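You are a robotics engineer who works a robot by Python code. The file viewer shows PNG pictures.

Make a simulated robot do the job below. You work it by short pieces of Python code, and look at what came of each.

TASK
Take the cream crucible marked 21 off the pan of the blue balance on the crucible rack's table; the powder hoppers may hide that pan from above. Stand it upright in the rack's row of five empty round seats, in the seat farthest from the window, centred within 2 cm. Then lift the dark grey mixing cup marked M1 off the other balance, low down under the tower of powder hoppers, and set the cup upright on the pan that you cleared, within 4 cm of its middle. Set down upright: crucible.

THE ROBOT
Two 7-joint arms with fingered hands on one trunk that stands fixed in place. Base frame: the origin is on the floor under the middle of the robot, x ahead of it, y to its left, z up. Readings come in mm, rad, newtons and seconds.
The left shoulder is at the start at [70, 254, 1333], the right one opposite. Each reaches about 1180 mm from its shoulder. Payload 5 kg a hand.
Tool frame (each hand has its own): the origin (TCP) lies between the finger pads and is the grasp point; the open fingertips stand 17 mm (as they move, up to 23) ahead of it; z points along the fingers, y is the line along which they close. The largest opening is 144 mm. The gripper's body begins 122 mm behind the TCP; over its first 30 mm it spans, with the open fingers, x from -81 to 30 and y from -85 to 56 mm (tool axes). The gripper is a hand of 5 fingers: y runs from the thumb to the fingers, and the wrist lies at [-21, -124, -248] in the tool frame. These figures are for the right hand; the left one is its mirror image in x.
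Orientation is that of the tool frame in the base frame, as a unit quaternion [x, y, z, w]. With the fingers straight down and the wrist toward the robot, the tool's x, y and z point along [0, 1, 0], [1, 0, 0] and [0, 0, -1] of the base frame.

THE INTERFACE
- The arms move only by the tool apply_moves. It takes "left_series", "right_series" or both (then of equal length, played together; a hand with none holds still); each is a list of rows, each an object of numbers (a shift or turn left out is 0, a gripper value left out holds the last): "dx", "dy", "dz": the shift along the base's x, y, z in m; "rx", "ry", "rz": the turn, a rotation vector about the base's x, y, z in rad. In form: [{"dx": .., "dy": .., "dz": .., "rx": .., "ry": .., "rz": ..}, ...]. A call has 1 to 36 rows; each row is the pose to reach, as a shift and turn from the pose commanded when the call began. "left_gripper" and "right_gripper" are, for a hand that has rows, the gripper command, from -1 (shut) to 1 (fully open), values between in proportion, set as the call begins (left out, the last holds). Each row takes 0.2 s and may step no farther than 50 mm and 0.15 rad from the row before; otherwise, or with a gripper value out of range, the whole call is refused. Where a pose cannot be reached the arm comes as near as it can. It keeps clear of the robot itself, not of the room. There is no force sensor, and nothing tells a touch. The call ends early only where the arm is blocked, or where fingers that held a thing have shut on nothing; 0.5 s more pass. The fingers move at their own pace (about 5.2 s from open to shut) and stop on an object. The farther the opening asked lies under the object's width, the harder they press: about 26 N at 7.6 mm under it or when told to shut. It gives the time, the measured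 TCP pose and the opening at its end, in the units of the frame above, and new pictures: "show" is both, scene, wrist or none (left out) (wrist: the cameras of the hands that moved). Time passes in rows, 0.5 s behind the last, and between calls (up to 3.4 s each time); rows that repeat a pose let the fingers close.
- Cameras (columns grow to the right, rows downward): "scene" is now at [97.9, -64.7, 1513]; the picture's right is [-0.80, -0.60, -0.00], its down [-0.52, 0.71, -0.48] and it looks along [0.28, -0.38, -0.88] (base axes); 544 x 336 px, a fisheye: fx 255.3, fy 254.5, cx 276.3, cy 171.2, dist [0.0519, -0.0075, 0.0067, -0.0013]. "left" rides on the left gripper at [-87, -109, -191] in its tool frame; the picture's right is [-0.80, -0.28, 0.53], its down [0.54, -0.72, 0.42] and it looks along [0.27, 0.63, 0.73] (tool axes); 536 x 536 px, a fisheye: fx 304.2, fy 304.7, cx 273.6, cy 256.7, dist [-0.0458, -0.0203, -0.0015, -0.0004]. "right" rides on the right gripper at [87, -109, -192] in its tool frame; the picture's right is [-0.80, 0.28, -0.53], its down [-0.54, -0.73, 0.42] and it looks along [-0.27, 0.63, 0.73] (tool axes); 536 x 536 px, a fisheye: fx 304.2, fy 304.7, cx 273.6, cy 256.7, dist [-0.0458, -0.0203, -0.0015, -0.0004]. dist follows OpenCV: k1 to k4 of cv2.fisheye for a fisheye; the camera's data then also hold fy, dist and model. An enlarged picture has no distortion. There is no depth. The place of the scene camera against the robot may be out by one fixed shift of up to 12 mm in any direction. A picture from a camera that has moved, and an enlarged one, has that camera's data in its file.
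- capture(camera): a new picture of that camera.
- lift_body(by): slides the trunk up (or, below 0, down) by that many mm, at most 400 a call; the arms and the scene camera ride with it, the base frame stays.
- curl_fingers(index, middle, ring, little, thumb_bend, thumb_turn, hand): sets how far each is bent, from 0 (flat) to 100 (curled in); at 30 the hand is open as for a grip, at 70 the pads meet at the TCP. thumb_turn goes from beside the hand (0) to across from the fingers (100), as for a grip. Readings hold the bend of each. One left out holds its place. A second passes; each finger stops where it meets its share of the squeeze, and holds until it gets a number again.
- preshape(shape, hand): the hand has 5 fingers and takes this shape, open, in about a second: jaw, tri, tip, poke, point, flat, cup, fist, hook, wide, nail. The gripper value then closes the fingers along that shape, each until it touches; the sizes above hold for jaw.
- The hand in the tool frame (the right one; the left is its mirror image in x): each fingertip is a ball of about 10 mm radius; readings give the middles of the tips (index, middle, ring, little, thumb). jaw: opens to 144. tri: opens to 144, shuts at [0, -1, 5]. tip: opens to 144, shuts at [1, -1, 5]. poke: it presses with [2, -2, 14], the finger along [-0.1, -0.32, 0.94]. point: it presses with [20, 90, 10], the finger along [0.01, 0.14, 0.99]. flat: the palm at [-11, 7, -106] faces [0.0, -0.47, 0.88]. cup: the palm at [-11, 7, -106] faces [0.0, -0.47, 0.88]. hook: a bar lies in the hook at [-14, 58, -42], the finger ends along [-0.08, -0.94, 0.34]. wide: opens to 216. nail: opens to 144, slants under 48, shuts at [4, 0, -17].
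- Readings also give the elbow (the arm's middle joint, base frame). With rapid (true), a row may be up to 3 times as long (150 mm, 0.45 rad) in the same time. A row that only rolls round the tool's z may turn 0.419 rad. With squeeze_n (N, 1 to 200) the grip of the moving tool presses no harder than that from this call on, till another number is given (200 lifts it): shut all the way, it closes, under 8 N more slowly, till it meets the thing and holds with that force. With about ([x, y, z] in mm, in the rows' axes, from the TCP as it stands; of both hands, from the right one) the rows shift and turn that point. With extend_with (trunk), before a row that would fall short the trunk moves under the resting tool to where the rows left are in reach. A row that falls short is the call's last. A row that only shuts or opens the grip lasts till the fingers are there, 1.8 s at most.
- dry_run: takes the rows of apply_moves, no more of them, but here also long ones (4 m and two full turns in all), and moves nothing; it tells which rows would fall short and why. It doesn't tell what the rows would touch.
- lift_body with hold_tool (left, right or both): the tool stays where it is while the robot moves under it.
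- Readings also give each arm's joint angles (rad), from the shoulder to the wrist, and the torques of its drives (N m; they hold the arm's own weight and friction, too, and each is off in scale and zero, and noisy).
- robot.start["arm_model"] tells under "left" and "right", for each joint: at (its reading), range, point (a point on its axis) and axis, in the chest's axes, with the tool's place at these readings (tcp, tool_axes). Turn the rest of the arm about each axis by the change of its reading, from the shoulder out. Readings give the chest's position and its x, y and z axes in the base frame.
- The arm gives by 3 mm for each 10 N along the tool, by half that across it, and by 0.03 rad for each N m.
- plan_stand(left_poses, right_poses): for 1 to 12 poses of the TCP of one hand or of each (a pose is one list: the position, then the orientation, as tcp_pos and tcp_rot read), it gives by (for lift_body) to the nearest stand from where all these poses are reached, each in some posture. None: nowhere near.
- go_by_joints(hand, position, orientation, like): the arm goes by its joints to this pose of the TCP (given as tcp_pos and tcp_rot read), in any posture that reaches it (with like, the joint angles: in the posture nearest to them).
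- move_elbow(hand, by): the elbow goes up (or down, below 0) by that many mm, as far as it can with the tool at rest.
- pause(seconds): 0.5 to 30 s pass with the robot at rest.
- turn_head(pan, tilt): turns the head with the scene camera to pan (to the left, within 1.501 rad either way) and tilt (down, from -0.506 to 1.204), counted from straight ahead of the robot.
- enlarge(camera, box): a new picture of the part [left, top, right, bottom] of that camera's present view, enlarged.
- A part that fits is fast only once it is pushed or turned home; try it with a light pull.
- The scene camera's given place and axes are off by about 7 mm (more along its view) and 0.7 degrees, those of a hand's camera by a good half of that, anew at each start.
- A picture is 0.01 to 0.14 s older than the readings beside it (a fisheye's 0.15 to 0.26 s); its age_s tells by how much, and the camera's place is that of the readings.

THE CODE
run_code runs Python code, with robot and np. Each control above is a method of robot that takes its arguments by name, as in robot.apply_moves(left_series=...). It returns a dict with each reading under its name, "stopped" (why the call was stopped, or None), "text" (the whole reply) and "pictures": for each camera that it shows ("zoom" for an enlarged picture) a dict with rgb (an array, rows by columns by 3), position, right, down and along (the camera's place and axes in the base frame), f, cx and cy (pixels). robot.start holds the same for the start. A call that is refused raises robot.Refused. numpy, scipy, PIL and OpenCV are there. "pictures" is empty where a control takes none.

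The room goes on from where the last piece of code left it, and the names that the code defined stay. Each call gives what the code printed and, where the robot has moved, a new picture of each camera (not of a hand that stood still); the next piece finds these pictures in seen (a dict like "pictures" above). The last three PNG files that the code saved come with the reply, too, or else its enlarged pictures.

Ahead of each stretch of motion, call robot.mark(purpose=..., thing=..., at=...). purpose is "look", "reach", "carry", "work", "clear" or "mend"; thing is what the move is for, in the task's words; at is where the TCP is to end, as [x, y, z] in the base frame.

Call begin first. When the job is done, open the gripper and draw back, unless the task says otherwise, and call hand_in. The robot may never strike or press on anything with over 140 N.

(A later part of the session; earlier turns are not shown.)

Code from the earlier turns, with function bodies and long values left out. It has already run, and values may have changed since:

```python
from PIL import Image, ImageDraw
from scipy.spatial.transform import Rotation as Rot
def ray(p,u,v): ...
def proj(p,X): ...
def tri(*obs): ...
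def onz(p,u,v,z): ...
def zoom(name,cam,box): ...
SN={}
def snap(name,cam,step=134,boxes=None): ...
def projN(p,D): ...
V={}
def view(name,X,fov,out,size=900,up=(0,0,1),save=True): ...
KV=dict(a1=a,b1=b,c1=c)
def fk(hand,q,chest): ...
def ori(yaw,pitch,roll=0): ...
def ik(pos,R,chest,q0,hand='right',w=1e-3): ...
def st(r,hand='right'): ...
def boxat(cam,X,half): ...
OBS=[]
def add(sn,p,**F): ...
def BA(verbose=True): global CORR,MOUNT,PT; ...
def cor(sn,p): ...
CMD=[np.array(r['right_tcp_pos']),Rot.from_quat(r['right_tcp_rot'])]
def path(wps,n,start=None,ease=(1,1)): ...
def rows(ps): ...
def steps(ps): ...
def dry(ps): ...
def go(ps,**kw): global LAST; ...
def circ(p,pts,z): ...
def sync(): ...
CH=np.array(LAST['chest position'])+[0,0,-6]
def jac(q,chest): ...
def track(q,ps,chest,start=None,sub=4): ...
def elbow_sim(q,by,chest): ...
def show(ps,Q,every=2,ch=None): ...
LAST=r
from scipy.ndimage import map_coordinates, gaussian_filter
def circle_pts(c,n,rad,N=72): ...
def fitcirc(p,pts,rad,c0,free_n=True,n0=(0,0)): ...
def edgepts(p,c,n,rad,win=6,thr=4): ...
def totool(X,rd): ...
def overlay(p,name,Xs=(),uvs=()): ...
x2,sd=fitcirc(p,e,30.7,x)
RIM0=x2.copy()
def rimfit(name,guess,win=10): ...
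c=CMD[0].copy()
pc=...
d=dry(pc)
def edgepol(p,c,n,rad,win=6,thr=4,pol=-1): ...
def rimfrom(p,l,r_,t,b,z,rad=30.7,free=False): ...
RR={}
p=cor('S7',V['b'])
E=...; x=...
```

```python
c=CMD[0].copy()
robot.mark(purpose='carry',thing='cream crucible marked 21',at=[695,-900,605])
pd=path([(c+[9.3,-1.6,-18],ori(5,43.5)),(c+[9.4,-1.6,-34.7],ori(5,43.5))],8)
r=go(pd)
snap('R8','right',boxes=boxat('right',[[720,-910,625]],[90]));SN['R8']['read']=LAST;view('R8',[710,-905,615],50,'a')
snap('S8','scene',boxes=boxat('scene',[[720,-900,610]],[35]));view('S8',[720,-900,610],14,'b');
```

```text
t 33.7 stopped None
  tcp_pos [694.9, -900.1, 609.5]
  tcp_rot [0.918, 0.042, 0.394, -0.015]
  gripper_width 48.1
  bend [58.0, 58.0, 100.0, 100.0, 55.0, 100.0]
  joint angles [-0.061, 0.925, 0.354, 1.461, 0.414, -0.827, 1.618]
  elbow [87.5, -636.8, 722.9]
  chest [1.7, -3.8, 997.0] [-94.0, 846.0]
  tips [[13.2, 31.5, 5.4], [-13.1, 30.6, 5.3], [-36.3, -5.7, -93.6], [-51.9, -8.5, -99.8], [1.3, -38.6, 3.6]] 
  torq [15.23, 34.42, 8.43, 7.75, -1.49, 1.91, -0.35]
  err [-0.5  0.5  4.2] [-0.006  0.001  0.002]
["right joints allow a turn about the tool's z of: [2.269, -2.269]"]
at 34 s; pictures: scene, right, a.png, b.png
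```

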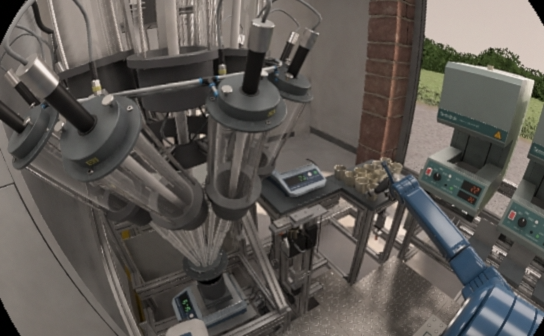

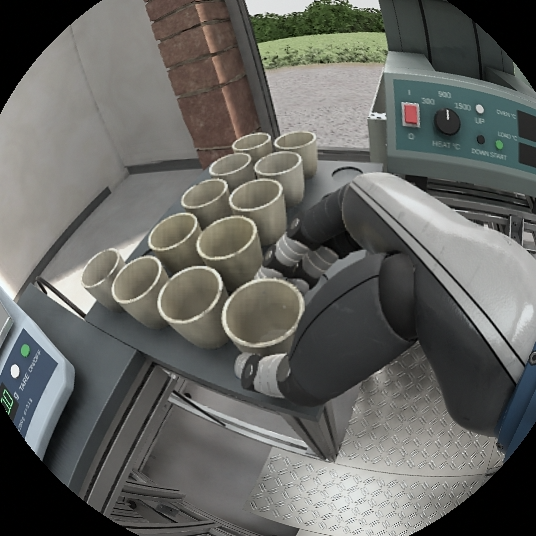

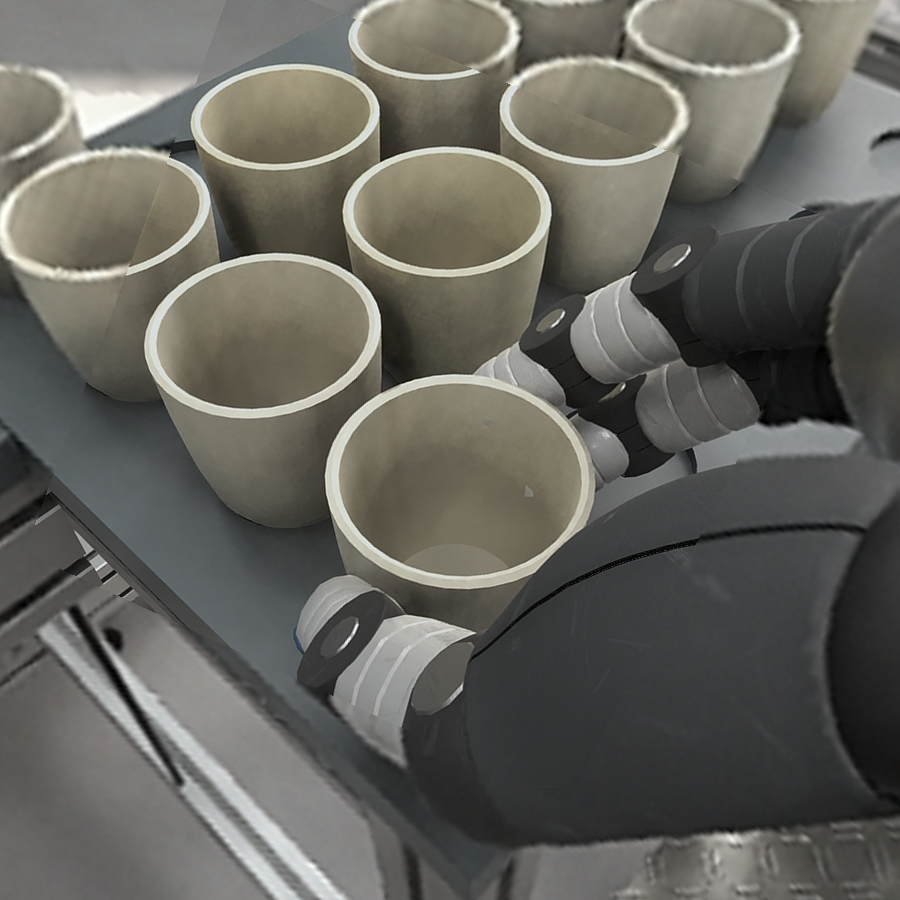

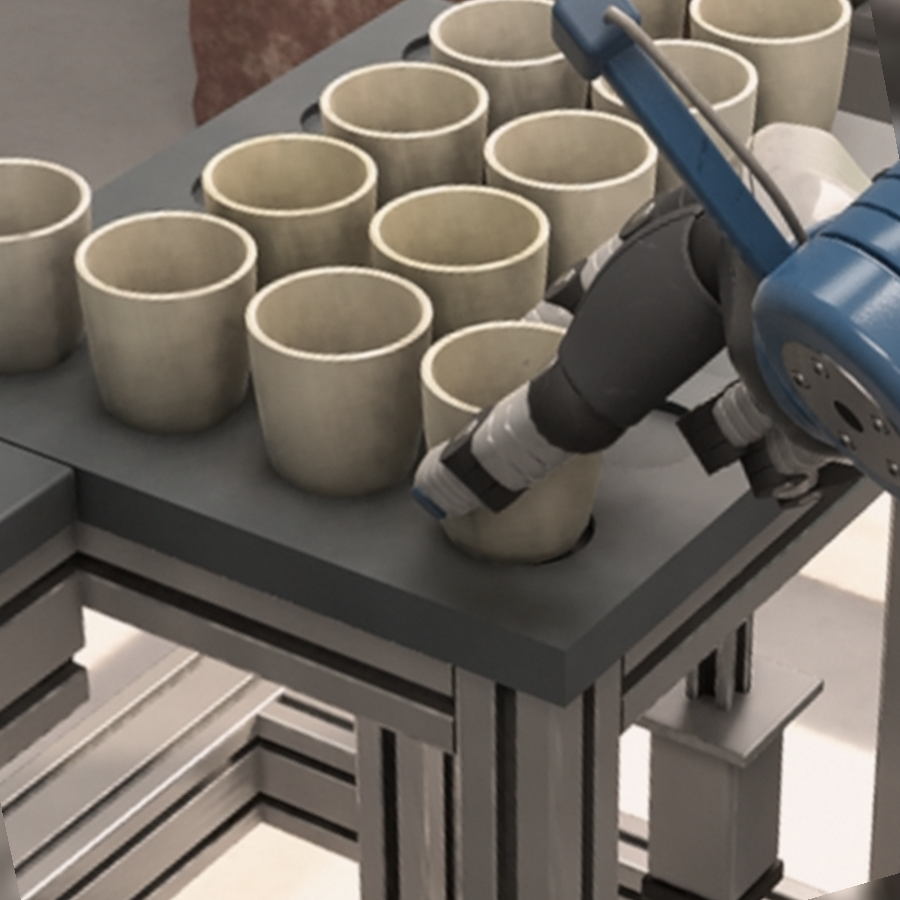

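```python
p=cor('R8',V['a']);E=[]
for k,bb in dict(held=(326,597,374,590),rimA=(144,382,253,419),rimA2=(343,552,147,277),rimB2=(191,380,64,171)).items():
    x,sd,e=rimfrom(p,*bb,630,free=False);E+=e;print(k,x,round(sd,2),rimfrom(p,*bb,630,free=True)[0])
p=cor('S8',V['b'])
A=onz(p,339.5,313,626);B=onz(p,166.5,255,626);A2=onz(p,460,228,626);print(A,B,A2)
for zz in (566,568,570,572):print(zz,onz(p,524.5,527,zz))
for zz in (626,628,630,632):print('held',zz,circ(p,[(420,372),(432,348),(470,327),(520,320),(560,326),(440,400),(475,412)],zz))
im=np.hstack([KV['b7']['rgb'][420:600,240:640],V['b']['rgb'][420:600,240:640]]);Image.fromarray(im).resize((1600,360),Image.BICUBIC).save('c.png')
```

```text
held [ 696.38  -895.613  628.338] 0.24 [ 695.888 -895.372  628.925   -0.016   -0.025]
rimA [ 766.703 -896.1    626.775] 0.11 [ 766.513 -895.998  626.983    0.001   -0.003]
rimA2 [ 766.786 -966.227  626.45 ] 0.1 [ 766.603 -966.053  626.638   -0.001   -0.003]
rimB2 [ 838.908 -965.89   626.85 ] 0.15 [ 839.558 -966.346  626.357   -0.004    0.001]
[ 767.6 -900.8  626. ] [ 839.6 -900.7  626. ] [ 767.3 -970.7  626. ]
566 [ 696.8 -903.6  566. ]
568 [ 695.1 -901.1  568. ]
570 [ 693.4 -898.5  570. ]
572 [ 691.7 -896.   572. ]
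held 626 (array([ 699.6, -903.1]), np.float64(30.4), array([ 0.3, -0.5, -0.2,  0.3, -0. ,  0.6, -0.5]))
held 628 (array([ 697.8, -900.2]), np.float64(30.3), array([ 0.3, -0.5, -0.2,  0.3,  0. ,  0.6, -0.5]))
held 630 (array([ 696. , -897.4]), np.float64(30.1), array([ 0.2, -0.5, -0.2,  0.4, -0. ,  0.6, -0.5]))
held 632 (array([ 694.1, -894.6]), np.float64(30.0), array([ 0.3, -0.5, -0.2,  0.4, -0. ,  0.6, -0.5]))
at 34 s; pictures: c.png
```

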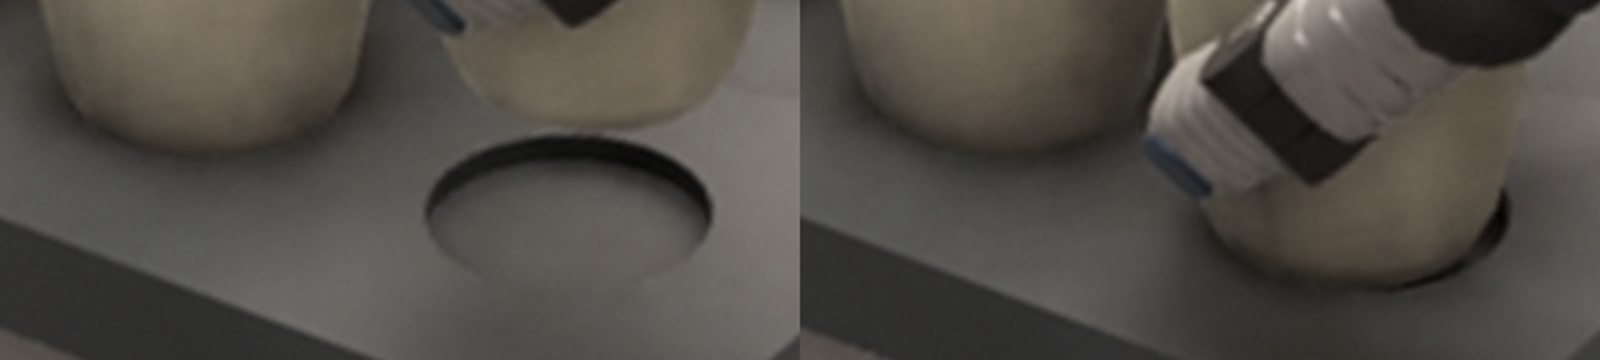

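```python
pd=path([(CMD[0]+[-1.9,-1.3,0.8],Rot.from_rotvec([-0.02,0.013,0])*CMD[1])],3)
r=go(pd)
snap('R9','right',boxes=boxat('right',[[720,-910,625]],[90]));SN['R9']['read']=LAST;view('R9',[710,-905,615],50,'a')
snap('S9','scene',boxes=boxat('scene',[[720,-900,610]],[35]));view('S9',[720,-900,610],14,'b');
def rim3(p,x,free=True,rad=30.7):
    x=np.array(x,float)
    for w in (10,6,3):
        e=edgepol(p,x[:3],[0,0,1],rad,w);x,sd=fitcirc(p,e,rad,x[:3],free)
    return x,round(sd,2)
p=cor('R9',V['a']);print(rim3(p,[694.7,-896.2,626.8]),rim3(p,[766.7,-896.2,626.8]))
```

```text
t 34.5 stopped None
  tcp_pos [694.7, -898.8, 607.8]
  tcp_rot [0.92, 0.046, 0.389, -0.008]
  gripper_width 48.1
  bend [58.0, 58.0, 100.0, 100.0, 55.0, 100.0]
  joint angles [-0.065, 0.925, 0.353, 1.468, 0.394, -0.834, 1.618]
  elbow [82.7, -636.7, 726.0]
  chest [2.1, -3.9, 996.9] [-94.0, 846.0]
  tips [[13.2, 31.5, 5.4], [-13.5, 31.6, 4.9], [-36.3, -5.7, -93.6], [-51.9, -8.5, -99.8], [1.3, -38.6, 3.6]] 
  torq [14.56, 34.53, 7.89, 7.59, -1.72, 1.75, -0.13]
  err [1.2 3.1 1.7] [-0.002 -0.002  0.004]
["right joints allow a turn about the tool's z of: [2.269, -2.269]"]
(array([ 694.107, -894.708,  627.057,   -0.003,   -0.006]), np.float64(0.17)) (array([ 766.263, -895.669,  627.245,    0.   ,   -0.002]), np.float64(0.09))
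at 35 s; pictures: scene, a.png, b.png
```

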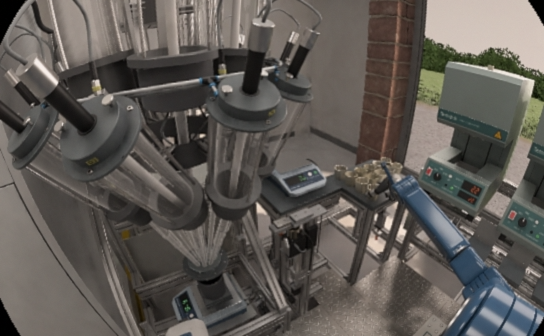

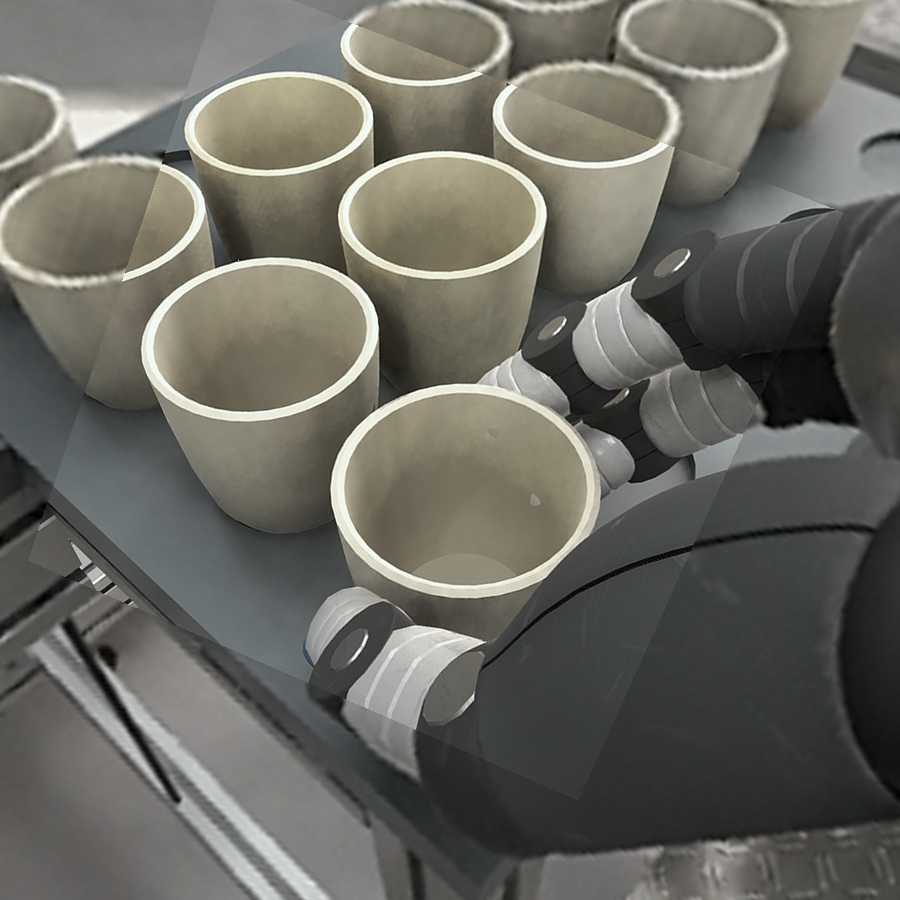

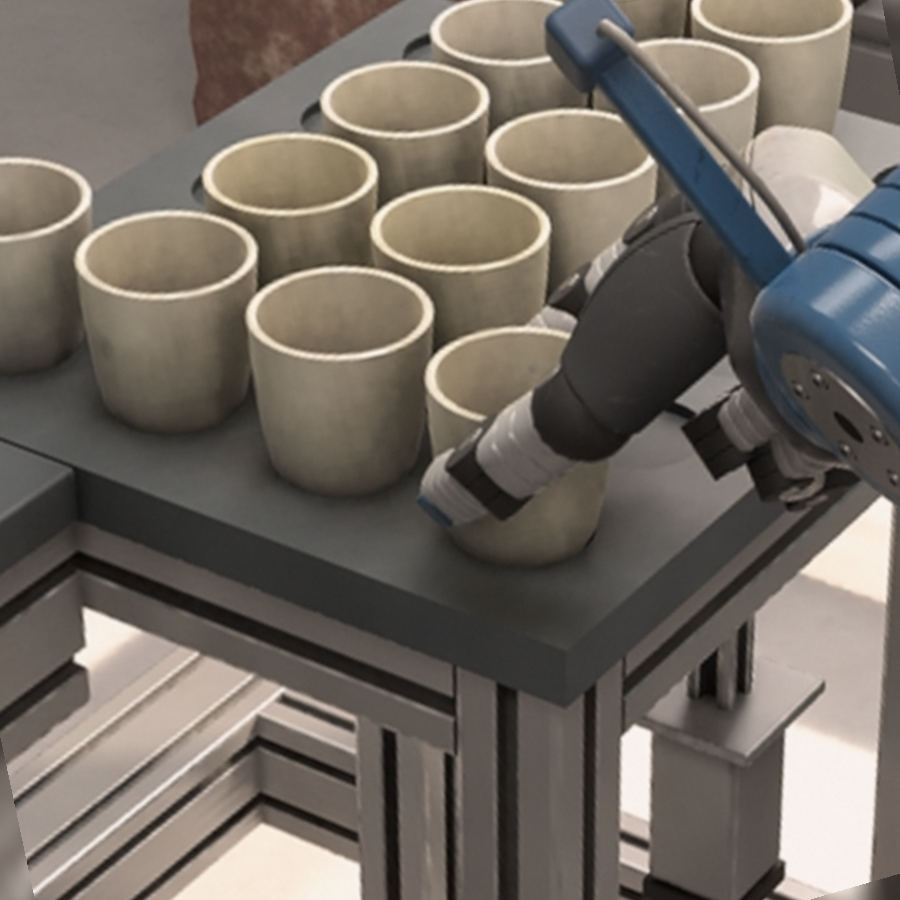

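```python
pL=cor('L2',KV['a3']);pR=cor('R1',KV['b3']);pS=cor('S2',KV['c3'])
for zz in (375,380,385,390):
    print(zz,circ(pL,[(352,388),(545,385),(448,447),(380,428),(520,425)],zz)[:2],circ(pR,[(327,405),(440,477),(548,410),(360,452),(515,455)],zz)[:2],circ(pS,[(376,395),(474,459),(571,395),(400,432),(545,435)],zz)[:2])
print('base of cylinder',circ(pL,[(362,520),(448,570),(534,520),(390,554),(505,554)],286))
print('disc',circ(pL,[(279,262),(620,262),(450,354),(330,324),(570,324)],475))
print('pan',[onz(pL,*q,250) for q in [(307,661),(605,648),(564,450),(313,461)]])
print('foot',[onz(pL,*q,250) for q in [(356,615),(553,609)]])
snap('L9','left',boxes=boxat('left',[[835,-153,350],[835,-153,350],[700,-400,450],[650,-300,200],[650,50,200],[750,-150,650]],[110,60,70,70,70,70]))
snap('S9b','scene',boxes=boxat('scene',[[835,-153,350],[700,-430,450],[650,-250,850],[650,-300,200]],[55,60,60,50]))
view('L9',[750,-250,420],85,'a');view('S9b',[700,-330,520],60,'b');
```

```text
375 (array([ 849.7, -154.2]), np.float64(57.3)) (array([ 842.4, -146.1]), np.float64(57.2)) (array([ 844.4, -155. ]), np.float64(56.8))
380 (array([ 843.4, -153.8]), np.float64(56.6)) (array([ 839.1, -148.9]), np.float64(56.8)) (array([ 840.3, -154.4]), np.float64(56.4))
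385 (array([ 837.2, -153.4]), np.float64(56.0)) (array([ 835.8, -151.8]), np.float64(56.4)) (array([ 836.3, -153.9]), np.float64(56.1))
390 (array([ 830.8, -153. ]), np.float64(55.3)) (array([ 832.4, -154.7]), np.float64(55.9)) (array([ 832.2, -153.4]), np.float64(55.8))
base of cylinder (array([ 836.4, -153.1]), np.float64(55.8), array([ 0. ,  0.4,  0.2, -0.1, -0.4]))
disc (array([ 836.5, -154. ]), np.float64(89.7), array([ 0.3,  0.2,  1.2, -1. , -0.8]))
pan [array([745.7, -62.8, 250. ]), array([ 743.6, -242.1,  250. ]), array([ 923.3, -242.4,  250. ]), array([923.4, -62.9, 250. ])]
foot [array([779.4, -92.3, 250. ]), array([ 776.2, -214.8,  250. ])]
at 35 s; pictures: a.png, b.png
```

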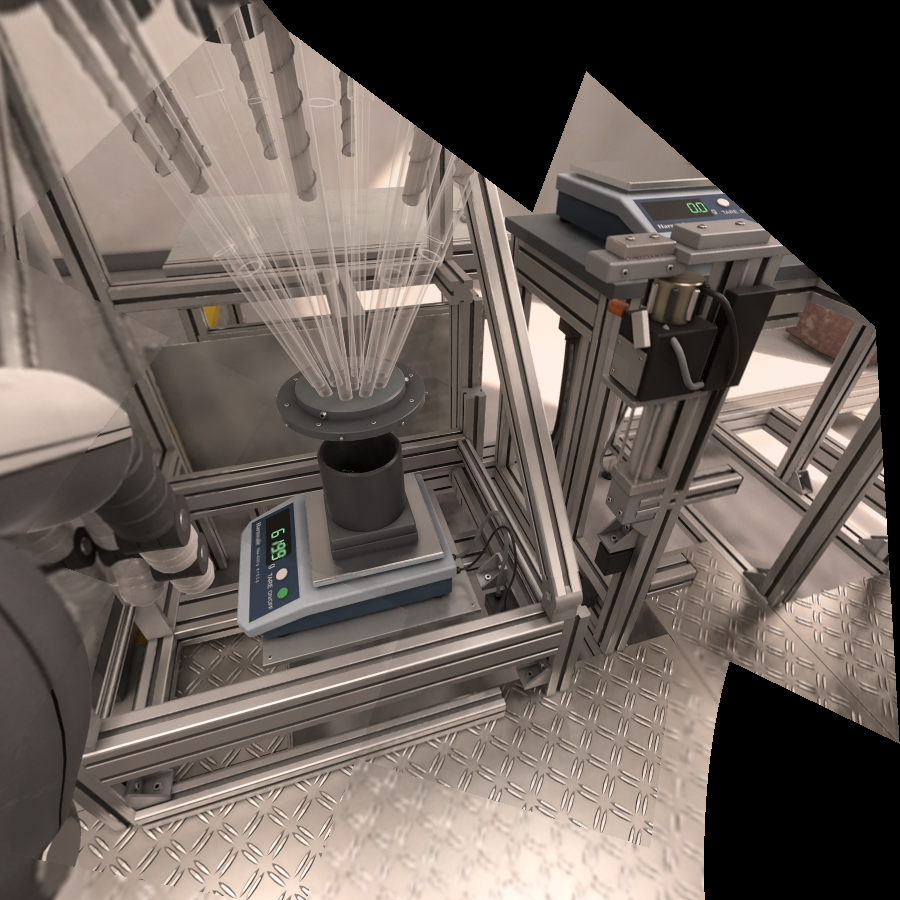

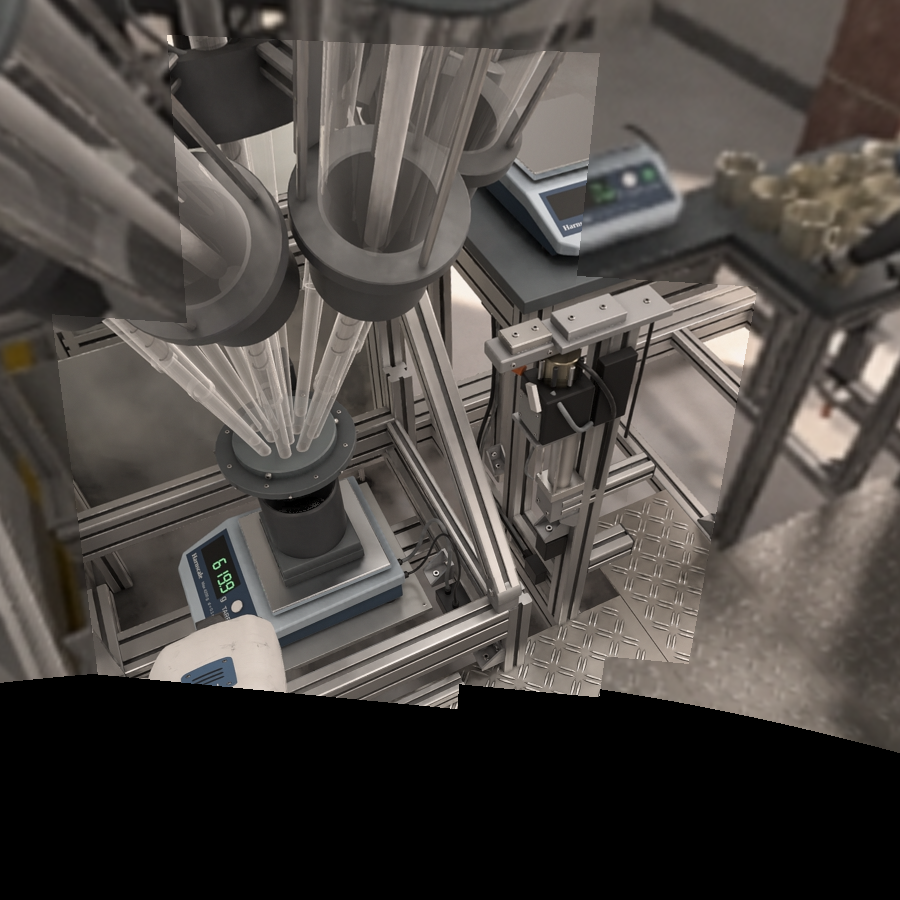

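```python
KV.update(a9=V['a'],b9=V['b'])
a=cor('L9',V['a']);b=cor('S9b',V['b'])
for k,(qa,qb_) in dict(corner=((583,611),(526,597)),strutfoot=((560,592),(505,589)),cable=((697,388),(584,429)),boxcorner=((643,347),(541,404)),white=((639,313),(531,386)),orange=((613,305),(518,370)),post=((621,651),(567,622)),swingend=((607,262),(502,358)),rail=((503,700),(458,686))).items():
    print(k,tri((a,*qa),(b,*qb_)))
# strut left edge as a line from two planes
def plane(p,q1,q2):
    o,d1=ray(p,*q1);_,d2=ray(p,*q2);n=np.cross(d1,d2);return n/np.linalg.norm(n),o
n1,o1=plane(a,(557,590),(480,185));n2,o2=plane(cor('R0',KV['a2']),(448,520),(655,0))
for zz in (250,350,450,550,650):
    print('strut',np.linalg.solve(np.array([n1,n2,[0,0,1]]),[n1@o1,n2@o2,zz]).round())
qn=np.array(LAST['right_joint angles'])
CUP=np.array([836,-153.5,362.])
def gpose(yaw,pit,depth=4):
    return CUP+depth*np.array([np.cos(np.radians(yaw)),np.sin(np.radians(yaw)),0])
for Y in (35,):
    u=np.array([np.cos(np.radians(Y)),np.sin(np.radians(Y)),0])
    wp=[([650,-902,665],ori(7,42)),([545,-780,660],ori(25,32)),([520,-560,540],ori(45,22)),([560,-330,420],ori(45,17)),(CUP-125*u+[0,0,8],ori(Y,15))]
    pt=path(wp,30);Q=track(qn,pt,CH);show(pt,Q,2);dry(pt+[(gpose(Y,15),ori(Y,15))])
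```

```text
corner (array([ 632.6, -412.3,  196.3]), [0.9, 0.9])
strutfoot (array([ 634.5, -372.5,  249.4]), [2.0, 2.0])
cable (array([ 628.1, -464.9,  546.9]), [2.0, 2.0])
boxcorner (array([ 662.6, -422. ,  578.5]), [0.4, 0.4])
white (array([ 661.8, -406.3,  614.8]), [0.2, 0.2])
orange (array([ 700.2, -408.5,  606.7]), [2.8, 2.8])
post (array([ 608.8, -480.5,  100.8]), [1.9, 1.9])
swingend (array([ 676.8, -374.6,  657.8]), [1.3, 1.3])
rail (array([ 539.1, -253.5,  228.4]), [1.6, 1.6])
strut [ 657. -374.  250.]
strut [ 738. -373.  350.]
strut [ 818. -372.  450.]
strut [ 899. -371.  550.]
strut [ 979. -370.  650.]
0 [ 691. -902.  611.] [-0.07  0.94  0.36  1.46  0.42 -0.84  1.61] el [  86. -636.  723.] wr [ 488. -792.  767.] err 0.0
2 [ 669. -902.  650.] [-0.16  0.96  0.47  1.54  0.5  -0.87  1.59] el [  61. -646.  736.] wr [ 462. -797.  803.] err 0.0
4 [ 627. -893.  665.] [-0.33  0.93  0.64  1.62  0.63 -0.82  1.49] el [  13. -640.  734.] wr [ 407. -804.  810.] err 0.0
6 [ 569. -831.  663.] [-0.56  0.82  0.8   1.78  0.87 -0.68  1.29] el [ -67. -612.  724.] wr [ 326. -782.  789.] err 0.0
8 [ 541. -763.  657.] [-0.69  0.76  0.83  1.87  1.1  -0.56  1.11] el [-116. -594.  730.] wr [ 286. -754.  767.] err 0.0
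10 [ 530. -699.  630.] [-0.77  0.74  0.76  1.9   1.37 -0.43  0.85] el [-139. -586.  737.] wr [ 271. -729.  726.] err 0.0
12 [ 523. -633.  586.] [-0.73  0.67  0.66  1.9   1.63 -0.42  0.5 ] el [-144. -558.  708.] wr [ 265. -696.  670.] err 0.0
14 [ 520. -566.  544.] [-0.67  0.56  0.56  1.91  1.69 -0.42  0.33] el [-146. -517.  670.] wr [ 264. -647.  617.] err 0.0
16 [ 523. -498.  507.] [-0.65  0.47  0.44  1.95  1.62 -0.34  0.31] el [-150. -480.  645.] wr [ 266. -580.  574.] err 0.0
18 [ 533. -427.  470.] [-0.6   0.39  0.31  1.94  1.55 -0.27  0.27] el [-144. -440.  618.] wr [ 275. -511.  530.] err 0.0
20 [ 548. -363.  436.] [-0.55  0.3   0.2   1.91  1.51 -0.22  0.2 ] el [-130. -398.  593.] wr [ 289. -447.  492.] err 0.0
22 [ 571. -312.  411.] [-0.48  0.23  0.12  1.85  1.52 -0.17  0.1 ] el [-108. -363.  572.] wr [ 310. -395.  462.] err 0.0
24 [ 623. -271.  391.] [-0.36  0.1   0.1   1.76  1.34 -0.15  0.17] el [ -61. -305.  544.] wr [ 358. -341.  438.] err 0.0
26 [ 687. -241.  377.] [-0.23 -0.04  0.13  1.63  1.2  -0.14  0.18] el [   0. -238.  527.] wr [ 417. -293.  422.] err 0.0
28 [ 728. -227.  371.] [-0.14 -0.1   0.14  1.55  1.15 -0.1   0.16] el [  41. -210.  525.] wr [ 456. -267.  414.] err 0.0
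29 [ 734. -225.  370.] [-0.13 -0.11  0.15  1.53  1.15 -0.09  0.16] el [  46. -207.  525.] wr [ 461. -264.  414.] err 0.0
(np.float64(129.24782396620836), 0.09888944670645916) every row is in reach
right fingertips at the last pose, as now bent (base frame): [[866.0, -170.0, 373.0], [860.0, -175.0, 348.0], [755.0, -201.0, 352.0], [745.0, -206.0, 338.0], [821.0, -115.0, 362.0]]
at 35 s; pictures: scene
```

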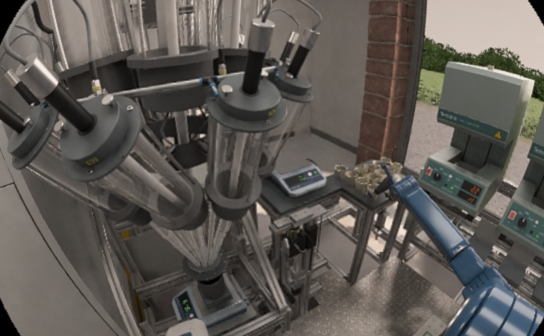

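```python
TC=np.array([836,-154.])
BOX=dict(swing=([620,-590,0],[730,-370,685]),post=([600,-520,0],[700,-440,420]),table=([837,-845,0],[1200,-500,572]),bal=([870,-785,570],[1180,-572,661]),rack=([638,-1240,0],[965,-843,572]),crucs=([662,-1210,570],[942,-864,628]),rail=([612,-425,0],[660,240,215]),lowbal=([733,-255,0],[935,35,250]),stand=([-140,-840,0],[200,-500,290]),oven=([-600,-1700,0],[640,-1190,1300]))
CAP=dict(strut=([650,-388,220],[1000,-386,655],24))
for i,an in enumerate((162,198,234,270,306)):
    u=np.array([np.cos(np.radians(an)),np.sin(np.radians(an))])
    CAP['hop%d'%(i+3)]=(np.r_[TC+222*u,885],np.r_[TC+340*u,1120],68);CAP['tube%d'%(i+3)]=(np.r_[TC+42*u,490],np.r_[TC+222*u,885],15)
def dist(P):
    D={}
    for k,(lo,hi) in BOX.items(): D[k]=np.linalg.norm(np.maximum(0,np.maximum(np.array(lo)-P,P-np.array(hi))),axis=1)
    for k,(a,b,rad) in CAP.items():
        a=np.array(a,float);v=np.array(b)-a;t=np.clip((P-a)@v/(v@v),0,1);D[k]=np.linalg.norm(P-a-t[:,None]*v,axis=1)-rad
    D['disc']=np.hypot(np.maximum(0,np.linalg.norm(P[:,:2]-TC,axis=1)-92),np.maximum(0,np.abs(P[:,2]-473)-7))
    return D
HS=np.array([[9,85,5,13],[-39,85,0,13],[-61,82,-25,13],[12,88,-40,16],[-65,85,-60,16],[12,60,-90,22],[-62,55,-100,22],[0,-83,3,12],[0,-78,-40,16],[0,-55,-90,25],[-20,0,-130,55],[-21,-70,-175,48],[-21,-124,-248,60],[87,-109,-192,28]],float)
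def clear(ps,Q,cupT=None,skip=()):
    res={}
    for i,((P,R),q) in enumerate(zip(ps,Q)):
        pts=fk('right',q,CH)[2]
        parts=dict(hand=(R.apply(HS[:,:3])+P,HS[:,3]),arm=(np.array([pts[3]+(pts[5]-pts[3])*t for t in np.linspace(0,1,9)]+[pts[1]+(pts[3]-pts[1])*t for t in (.5,.75)]),np.array([65]+[52]*8+[70,70])))
        if cupT is not None: parts['cup']=(R.apply(cupT)+P,np.zeros(len(cupT)))
        for pn,(X,rad) in parts.items():
            for k,d in dist(X).items():
                m=(d-rad).min()
                if m<res.get((pn,k),(1e9,))[0]: res[(pn,k)]=(round(m),i)
    print({k:v for k,v in sorted(res.items(),key=lambda kv:kv[1]) if v[0]<75})
def cuppts(P,R):
    X=[[836+a*59,-153.5+b*59,z] for a in(-1,0,1) for b in(-1,0,1) for z in(250,286)]+list(circle_pts(np.array([836,-153.5,386]),[0,0,1],56,8))
    return R.inv().apply(np.array(X)-P)
for Y,PI in ((30,18),(35,18)):
    u=np.array([np.cos(np.radians(Y)),np.sin(np.radians(Y)),0]);GP=gpose(Y,PI)
    wp=[([650,-902,665],ori(7,42)),([540,-780,670],ori(22,32)),([500,-560,550],ori(35,24)),([550,-310,430],ori(35,20)),(CUP-125*u+[0,0,10],ori(Y,PI))]
    pt=path(wp,30);pt+=path([(GP,ori(Y,PI))],6,start=pt[-1]);Q=track(qn,pt,CH);show(pt,Q,4);clear(pt[4:],Q[4:])
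    S_=[GP,ori(Y,PI)]
    wc=[(GP+[-4,0,22],ori(Y,PI)),([690,-205,392],ori(Y+2,PI)),([540,-330,480],ori(Y+12,PI)),([500,-520,680],ori(Y+14,PI)),([600,-670,835],ori(Y+4,PI)),([850,-700,835],ori(Y-4,PI)),([1073,-678,800],ori(Y-6,PI))]
    pc=path(wc,36,start=S_);Qc=track(Q[-1],pc,CH,start=S_);show(pc,Qc,3);clear(pc[3:],Qc[3:],cuppts(*S_))
```

```text
0 [ 691. -902.  611.] [-0.07  0.94  0.36  1.46  0.42 -0.84  1.61] el [  85. -637.  723.] wr [ 487. -792.  767.] err 0.0
4 [ 625. -892.  667.] [-0.34  0.93  0.65  1.63  0.63 -0.82  1.49] el [  11. -639.  733.] wr [ 404. -803.  812.] err 0.0
8 [ 534. -761.  668.] [-0.67  0.71  0.85  1.94  0.96 -0.62  1.22] el [-120. -579.  714.] wr [ 279. -736.  778.] err 0.0
12 [ 504. -628.  593.] [-0.79  0.59  0.68  2.04  1.12 -0.36  1.01] el [-175. -533.  707.] wr [ 242. -652.  682.] err 0.0
16 [ 504. -488.  515.] [-0.69  0.34  0.45  2.1   0.91 -0.3   0.93] el [-181. -424.  635.] wr [ 239. -523.  591.] err 0.0
20 [ 535. -346.  449.] [-0.57  0.07  0.25  2.05  0.7  -0.25  0.83] el [-152. -295.  580.] wr [ 267. -382.  516.] err 0.0
24 [ 613. -256.  399.] [-0.39 -0.11  0.16  1.85  0.57 -0.17  0.74] el [ -74. -208.  547.] wr [ 343. -286.  459.] err 0.0
28 [ 722. -217.  373.] [-0.15 -0.24  0.21  1.6   0.47 -0.11  0.69] el [  37. -149.  534.] wr [ 450. -232.  430.] err 0.0
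32 [ 784. -184.  367.] [-0.01 -0.29  0.24  1.45  0.43 -0.07  0.66] el [ 100. -126.  540.] wr [ 511. -197.  423.] err 0.0
35 [ 839. -152.  362.] [ 0.12 -0.33  0.27  1.29  0.39 -0.02  0.63] el [ 158. -112.  552.] wr [ 567. -165.  418.] err 0.0
{('hand', 'swing'): (-3, 18), ('hand', 'post'): (19, 16), ('hand', 'strut'): (25, 25), ('hand', 'crucs'): (31, 0), ('hand', 'disc'): (34, 31), ('hand', 'lowbal'): (49, 31), ('hand', 'rack'): (56, 0), ('hand', 'tube4'): (66, 31), ('hand', 'tube5'): (69, 31), ('hand', 'tube6'): (71, 31)}
0 [ 839. -152.  368.] [ 0.12 -0.34  0.28  1.31  0.39 -0.03  0.62] el [ 157. -108.  553.] wr [ 567. -165.  424.] err 0.0
3 [ 801. -160.  388.] [ 0.02 -0.36  0.27  1.46  0.39 -0.11  0.62] el [116. -97. 550.] wr [ 529. -175.  444.] err 0.0
6 [ 673. -214.  395.] [-0.27 -0.22  0.17  1.74  0.51 -0.16  0.69] el [ -15. -159.  539.] wr [ 402. -240.  451.] err 0.0
9 [ 566. -293.  449.] [-0.51  0.11  0.15  2.    0.73 -0.22  0.79] el [-126. -308.  569.] wr [ 300. -353.  505.] err 0.0
12 [ 523. -380.  527.] [-0.66  0.35  0.29  2.15  0.92 -0.25  0.9 ] el [-170. -423.  626.] wr [ 260. -454.  584.] err 0.0
15 [ 503. -475.  631.] [-0.83  0.59  0.55  2.23  1.16 -0.26  0.99] el [-190. -526.  714.] wr [ 242. -553.  687.] err 0.0
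18 [ 512. -570.  734.] [-0.99  0.77  0.86  2.2   1.45 -0.29  1.  ] el [-182. -596.  797.] wr [ 249. -642.  791.] err 0.0
21 [ 579. -659.  829.] [-0.85  0.92  0.98  2.08  1.23 -0.46  1.37] el [-113. -642.  806.] wr [ 310. -699.  885.] err 0.0
24 [ 685. -688.  835.] [-0.55  1.08  0.71  1.92  0.89 -0.5   1.7 ] el [ -11. -675.  806.] wr [ 413. -703.  891.] err 0.0
27 [ 834. -700.  835.] [ 0.15  1.18  0.02  1.63  0.65 -0.51  1.92] el [ 134. -685.  821.] wr [ 561. -696.  891.] err 0.0
30 [ 964. -694.  824.] [ 0.66  0.95 -0.3   1.28  0.62 -0.53  1.72] el [ 271. -626.  791.] wr [ 691. -682.  880.] err 0.0
33 [1054. -682.  804.] [ 0.91  0.77 -0.43  0.94  0.64 -0.44  1.56] el [ 363. -568.  806.] wr [ 782. -667.  861.] err 0.0
35 [1073. -678.  800.] [ 0.96  0.73 -0.46  0.85  0.66 -0.41  1.51] el [ 383. -554.  815.] wr [ 801. -663.  856.] err 0.0
{('hand', 'swing'): (-3, 6), ('cup', 'swing'): (9, 7), ('cup', 'post'): (16, 9), ('cup', 'lowbal'): (26, 0), ('cup', 'bal'): (27, 32), ('hand', 'disc'): (29, 0), ('hand', 'post'): (31, 7), ('cup', 'disc'): (52, 2), ('hand', 'strut'): (54, 2), ('cup', 'tube3'): (62, 1), ('cup', 'tube6'): (63, 0), ('cup', 'tube5'): (63, 1), ('cup', 'rail'): (63, 2), ('cup', 'strut'): (63, 5), ('cup', 'tube4'): (64, 1), ('hand', 'tube5'): (67, 0), ('cup', 'tube7'): (67, 0), ('hand', 'tube6'): (68, 0)}
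0 [ 691. -902.  611.] [-0.07  0.94  0.36  1.46  0.42 -0.84  1.61] el [  85. -637.  723.] wr [ 487. -792.  767.] err 0.0
4 [ 625. -892.  667.] [-0.34  0.93  0.65  1.63  0.63 -0.82  1.49] el [  11. -639.  733.] wr [ 404. -803.  812.] err 0.0
8 [ 534. -760.  668.] [-0.67  0.71  0.85  1.94  0.96 -0.62  1.22] el [-120. -579.  714.] wr [ 279. -736.  777.] err 0.0
12 [ 504. -628.  593.] [-0.79  0.59  0.68  2.04  1.12 -0.36  1.01] el [-175. -533.  707.] wr [ 242. -651.  681.] err 0.0
16 [ 505. -487.  515.] [-0.69  0.34  0.45  2.1   0.91 -0.3   0.93] el [-181. -423.  634.] wr [ 239. -521.  591.] err 0.0
20 [ 535. -344.  448.] [-0.57  0.07  0.25  2.05  0.69 -0.25  0.83] el [-152. -292.  580.] wr [ 267. -380.  516.] err 0.0
24 [ 616. -260.  399.] [-0.39 -0.07  0.15  1.84  0.59 -0.18  0.75] el [ -73. -228.  545.] wr [ 346. -297.  459.] err 0.0
28 [ 728. -226.  373.] [-0.15 -0.11  0.14  1.59  0.55 -0.14  0.73] el [  39. -206.  525.] wr [ 458. -264.  430.] err 0.0
32 [ 786. -188.  367.] [-0.02 -0.17  0.15  1.44  0.5  -0.11  0.69] el [  99. -178.  529.] wr [ 516. -226.  423.] err 0.0
35 [ 839. -151.  362.] [ 0.11 -0.22  0.17  1.29  0.46 -0.06  0.67] el [ 154. -156.  539.] wr [ 569. -189.  418.] err 0.0
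{('hand', 'swing'): (-6, 21), ('hand', 'strut'): (11, 25), ('hand', 'post'): (20, 16), ('hand', 'crucs'): (32, 0), ('hand', 'disc'): (34, 31), ('hand', 'lowbal'): (49, 31), ('hand', 'rack'): (56, 0), ('hand', 'tube4'): (67, 31), ('hand', 'tube5'): (68, 31), ('hand', 'tube6'): (70, 31)}
0 [ 839. -151.  368.] [ 0.1  -0.23  0.18  1.31  0.46 -0.08  0.66] el [ 153. -151.  540.] wr [ 569. -189.  424.] err 0.0
3 [ 801. -160.  388.] [ 0.01 -0.25  0.19  1.46  0.45 -0.15  0.66] el [ 112. -143.  536.] wr [ 531. -199.  444.] err 0.0
6 [ 673. -214.  395.] [-0.27 -0.09  0.11  1.74  0.58 -0.18  0.72] el [ -18. -213.  532.] wr [ 405. -264.  451.] err 0.0
9 [ 566. -293.  449.] [-0.52  0.26  0.09  1.98  0.82 -0.18  0.82] el [-120. -376.  581.] wr [ 306. -376.  505.] err 0.0
12 [ 523. -380.  527.] [-0.7   0.55  0.23  2.11  1.01 -0.14  0.92] el [-157. -502.  666.] wr [ 268. -477.  584.] err 0.0
15 [ 503. -475.  631.] [-1.05  0.89  0.53  2.18  1.25  0.03  1.06] el [-158. -626.  825.] wr [ 250. -576.  687.] err 0.0
18 [ 512. -570.  734.] [-1.14  0.94  1.07  2.18  0.48  0.16  2.14] el [-150. -648.  872.] wr [ 283. -664.  875.] err 188.4
21 [ 579. -659.  829.] [-1.14  1.    1.35  2.09 -0.23  0.07  2.99] el [-131. -663.  891.] wr [ 288. -717.  989.] err 232.0
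24 [ 685. -688.  835.] [-1.14  1.2   1.36  1.96  0.08 -0.08  2.81] el [ -51. -700.  928.] wr [ 370. -726. 1029.] err 273.2
27 [ 834. -700.  835.] [-1.09  1.66  0.82  1.57 -0.01 -0.19  2.99] el [ 143. -715. 1003.] wr [ 562. -720.  891.] err 3.7
30 [ 964. -694.  824.] [-1.14  1.87  1.1   1.36 -0.03 -0.24  2.99] el [ 230. -689. 1049.] wr [ 664. -698. 1043.] err 229.1
33 [1054. -682.  804.] [-1.14  1.99  1.21  1.23 -0.05 -0.27  2.99] el [ 275. -666. 1073.] wr [ 706. -678. 1118.] err 363.6
35 [1073. -678.  800.] [-1.14  2.02  1.24  1.2  -0.07 -0.26  2.99] el [ 286. -660. 1079.] wr [ 715. -674. 1137.] err 396.8
{('hand', 'swing'): (-4, 7), ('cup', 'swing'): (9, 7), ('cup', 'post'): (15, 9), ('cup', 'lowbal'): (26, 0), ('hand', 'disc'): (27, 0), ('hand', 'post'): (27, 7), ('cup', 'bal'): (27, 32), ('hand', 'strut'): (49, 2), ('cup', 'disc'): (52, 2), ('cup', 'tube3'): (62, 1), ('cup', 'strut'): (62, 5), ('cup', 'tube6'): (63, 0), ('cup', 'tube5'): (63, 1), ('cup', 'rail'): (63, 2), ('cup', 'tube4'): (64, 1), ('hand', 'tube5'): (65, 0), ('hand', 'tube6'): (66, 0), ('cup', 'tube7'): (67, 0), ('hand', 'tube7'): (74, 0)}
at 35 s; pictures: none, as the robot has not moved
```

```python
robot.mark(purpose='clear',thing='cream crucible marked 21',at=[640,-903,665])
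r=go([(CMD[0],CMD[1])],right_gripper=0.2)
snap('R10','right',boxes=boxat('right',[[720,-910,625]],[90]));SN['R10']['read']=LAST;view('R10',[710,-905,615],50,'a')
snap('S10','scene',boxes=boxat('scene',[[720,-900,610]],[35]));view('S10',[720,-900,610],14,'b');
p=cor('R10',V['a']);print(rim3(p,[694.7,-896.2,626.8]),rim3(p,[766.7,-896.2,626.8]))
BOX['swing']=([622,-575,400],[730,-398,650]);BOX['plate']=([652,-585,635],[715,-368,685])
qn=np.array(LAST['right_joint angles'])
Y,PI=33,18
u=np.array([np.cos(np.radians(Y)),np.sin(np.radians(Y)),0]);GP=gpose(Y,PI)
wp=[([640,-903,665],ori(6,43)),([520,-770,680],ori(22,34)),([470,-540,570],ori(36,25)),([510,-310,455],ori(40,21)),([620,-238,400],ori(37,19)),(CUP-125*u+[0,0,10],ori(Y,PI))]
pt=path(wp,32);pt2=pt+path([(GP,ori(Y,PI))],6,start=pt[-1]);Q=track(qn,pt2,CH);show(pt2,Q,3);clear(pt2[4:],Q[4:]);dry(pt+[(GP,ori(Y,PI))]);
```

```text
t 36.8 stopped None
  tcp_pos [695.2, -898.9, 606.8]
  tcp_rot [0.92, 0.046, 0.389, -0.008]
  gripper_width 87.2
  bend [46.0, 46.0, 95.0, 96.0, 46.0, 100.0]
  joint angles [-0.066, 0.923, 0.353, 1.466, 0.394, -0.833, 1.618]
  elbow [84.5, -636.6, 724.9]
  chest [2.1, -4.1, 996.9] [-94.0, 846.0]
  tips [[12.7, 53.7, 5.8], [-13.0, 52.5, 4.5], [-34.8, -10.2, -79.1], [-52.1, -12.5, -86.7], [0.2, -55.7, 4.6]] 
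  torq [14.89, 35.84, 9.74, 10.24, -1.89, 2.26, 0.02]
  err [1.7 3.  0.7] [-0.002 -0.002  0.004]
["right joints allow a turn about the tool's z of: [2.269, -2.269]"]
(array([ 694.71 , -896.561,  628.627,   -0.001,    0.   ]), np.float64(0.06)) (array([ 766.968, -897.265,  628.899,    0.001,   -0.002]), np.float64(0.11))
0 [ 690. -902.  611.] [-0.07  0.93  0.36  1.46  0.42 -0.84  1.61] el [  86. -636.  723.] wr [ 487. -792.  766.] err 0.0
3 [ 647. -903.  662.] [-0.23  0.96  0.54  1.58  0.53 -0.89  1.57] el [  42. -646.  739.] wr [ 440. -799.  816.] err 0.0
6 [ 566. -847.  677.] [-0.52  0.82  0.82  1.81  0.74 -0.81  1.39] el [ -55. -613.  720.] wr [ 335. -777.  815.] err 0.0
9 [ 510. -744.  677.] [-0.7   0.67  0.91  2.01  0.97 -0.68  1.21] el [-138. -565.  711.] wr [ 258. -721.  793.] err 0.0
12 [ 482. -643.  631.] [-0.8   0.55  0.8   2.11  1.08 -0.51  1.05] el [-188. -518.  704.] wr [ 222. -656.  729.] err 0.0
15 [ 470. -540.  570.] [-0.82  0.44  0.61  2.16  1.07 -0.36  0.92] el [-211. -472.  687.] wr [ 208. -577.  656.] err 0.0
18 [ 479. -433.  519.] [-0.75  0.29  0.42  2.18  0.93 -0.31  0.86] el [-207. -401.  644.] wr [ 216. -483.  597.] err 0.0
21 [ 501. -333.  469.] [-0.66  0.15  0.24  2.12  0.8  -0.26  0.77] el [-185. -329.  606.] wr [ 238. -391.  540.] err 0.0
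24 [ 563. -262.  422.] [-0.51 -0.    0.14  1.97  0.7  -0.21  0.71] el [-125. -258.  565.] wr [ 297. -315.  486.] err 0.0
27 [ 662. -228.  387.] [-0.29 -0.12  0.14  1.74  0.61 -0.17  0.67] el [ -26. -202.  534.] wr [ 393. -268.  446.] err 0.0
30 [ 726. -222.  373.] [-0.15 -0.17  0.18  1.59  0.57 -0.13  0.65] el [  39. -180.  528.] wr [ 455. -250.  429.] err 0.0
33 [ 758. -204.  370.] [-0.08 -0.2   0.19  1.52  0.55 -0.12  0.63] el [  72. -165.  530.] wr [ 487. -232.  426.] err 0.0
36 [ 832. -156.  363.] [ 0.09 -0.26  0.21  1.31  0.49 -0.06  0.59] el [ 148. -138.  542.] wr [ 561. -184.  419.] err 0.0
37 [ 839. -151.  362.] [ 0.11 -0.27  0.21  1.29  0.49 -0.05  0.59] el [ 156. -136.  544.] wr [ 568. -179.  418.] err 0.0
{('hand', 'strut'): (16, 27), ('hand', 'crucs'): (34, 0), ('hand', 'disc'): (34, 33), ('hand', 'swing'): (40, 20), ('hand', 'lowbal'): (49, 33), ('hand', 'post'): (52, 17), ('hand', 'rack'): (61, 0), ('hand', 'tube4'): (67, 33), ('hand', 'tube5'): (68, 33), ('hand', 'tube6'): (70, 33)}
(np.float64(129.38701635017338), 0.08328382677829371) right hand would fall short: row 28 (row 28: the arm would meet the robot's body; short by 10.0 mm and 0.0 rad; another posture of the arm reaches the last pose; with extend_with the robot looks for a place from which the rows are in reach)
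right fingertips at the last pose, as now bent (base frame): [[877.0, -189.0, 373.0], [870.0, -194.0, 348.0], [763.0, -188.0, 353.0], [751.0, -193.0, 340.0], [814.0, -101.0, 361.0]]
at 37 s; pictures: scene, right, a.png, b.png
```

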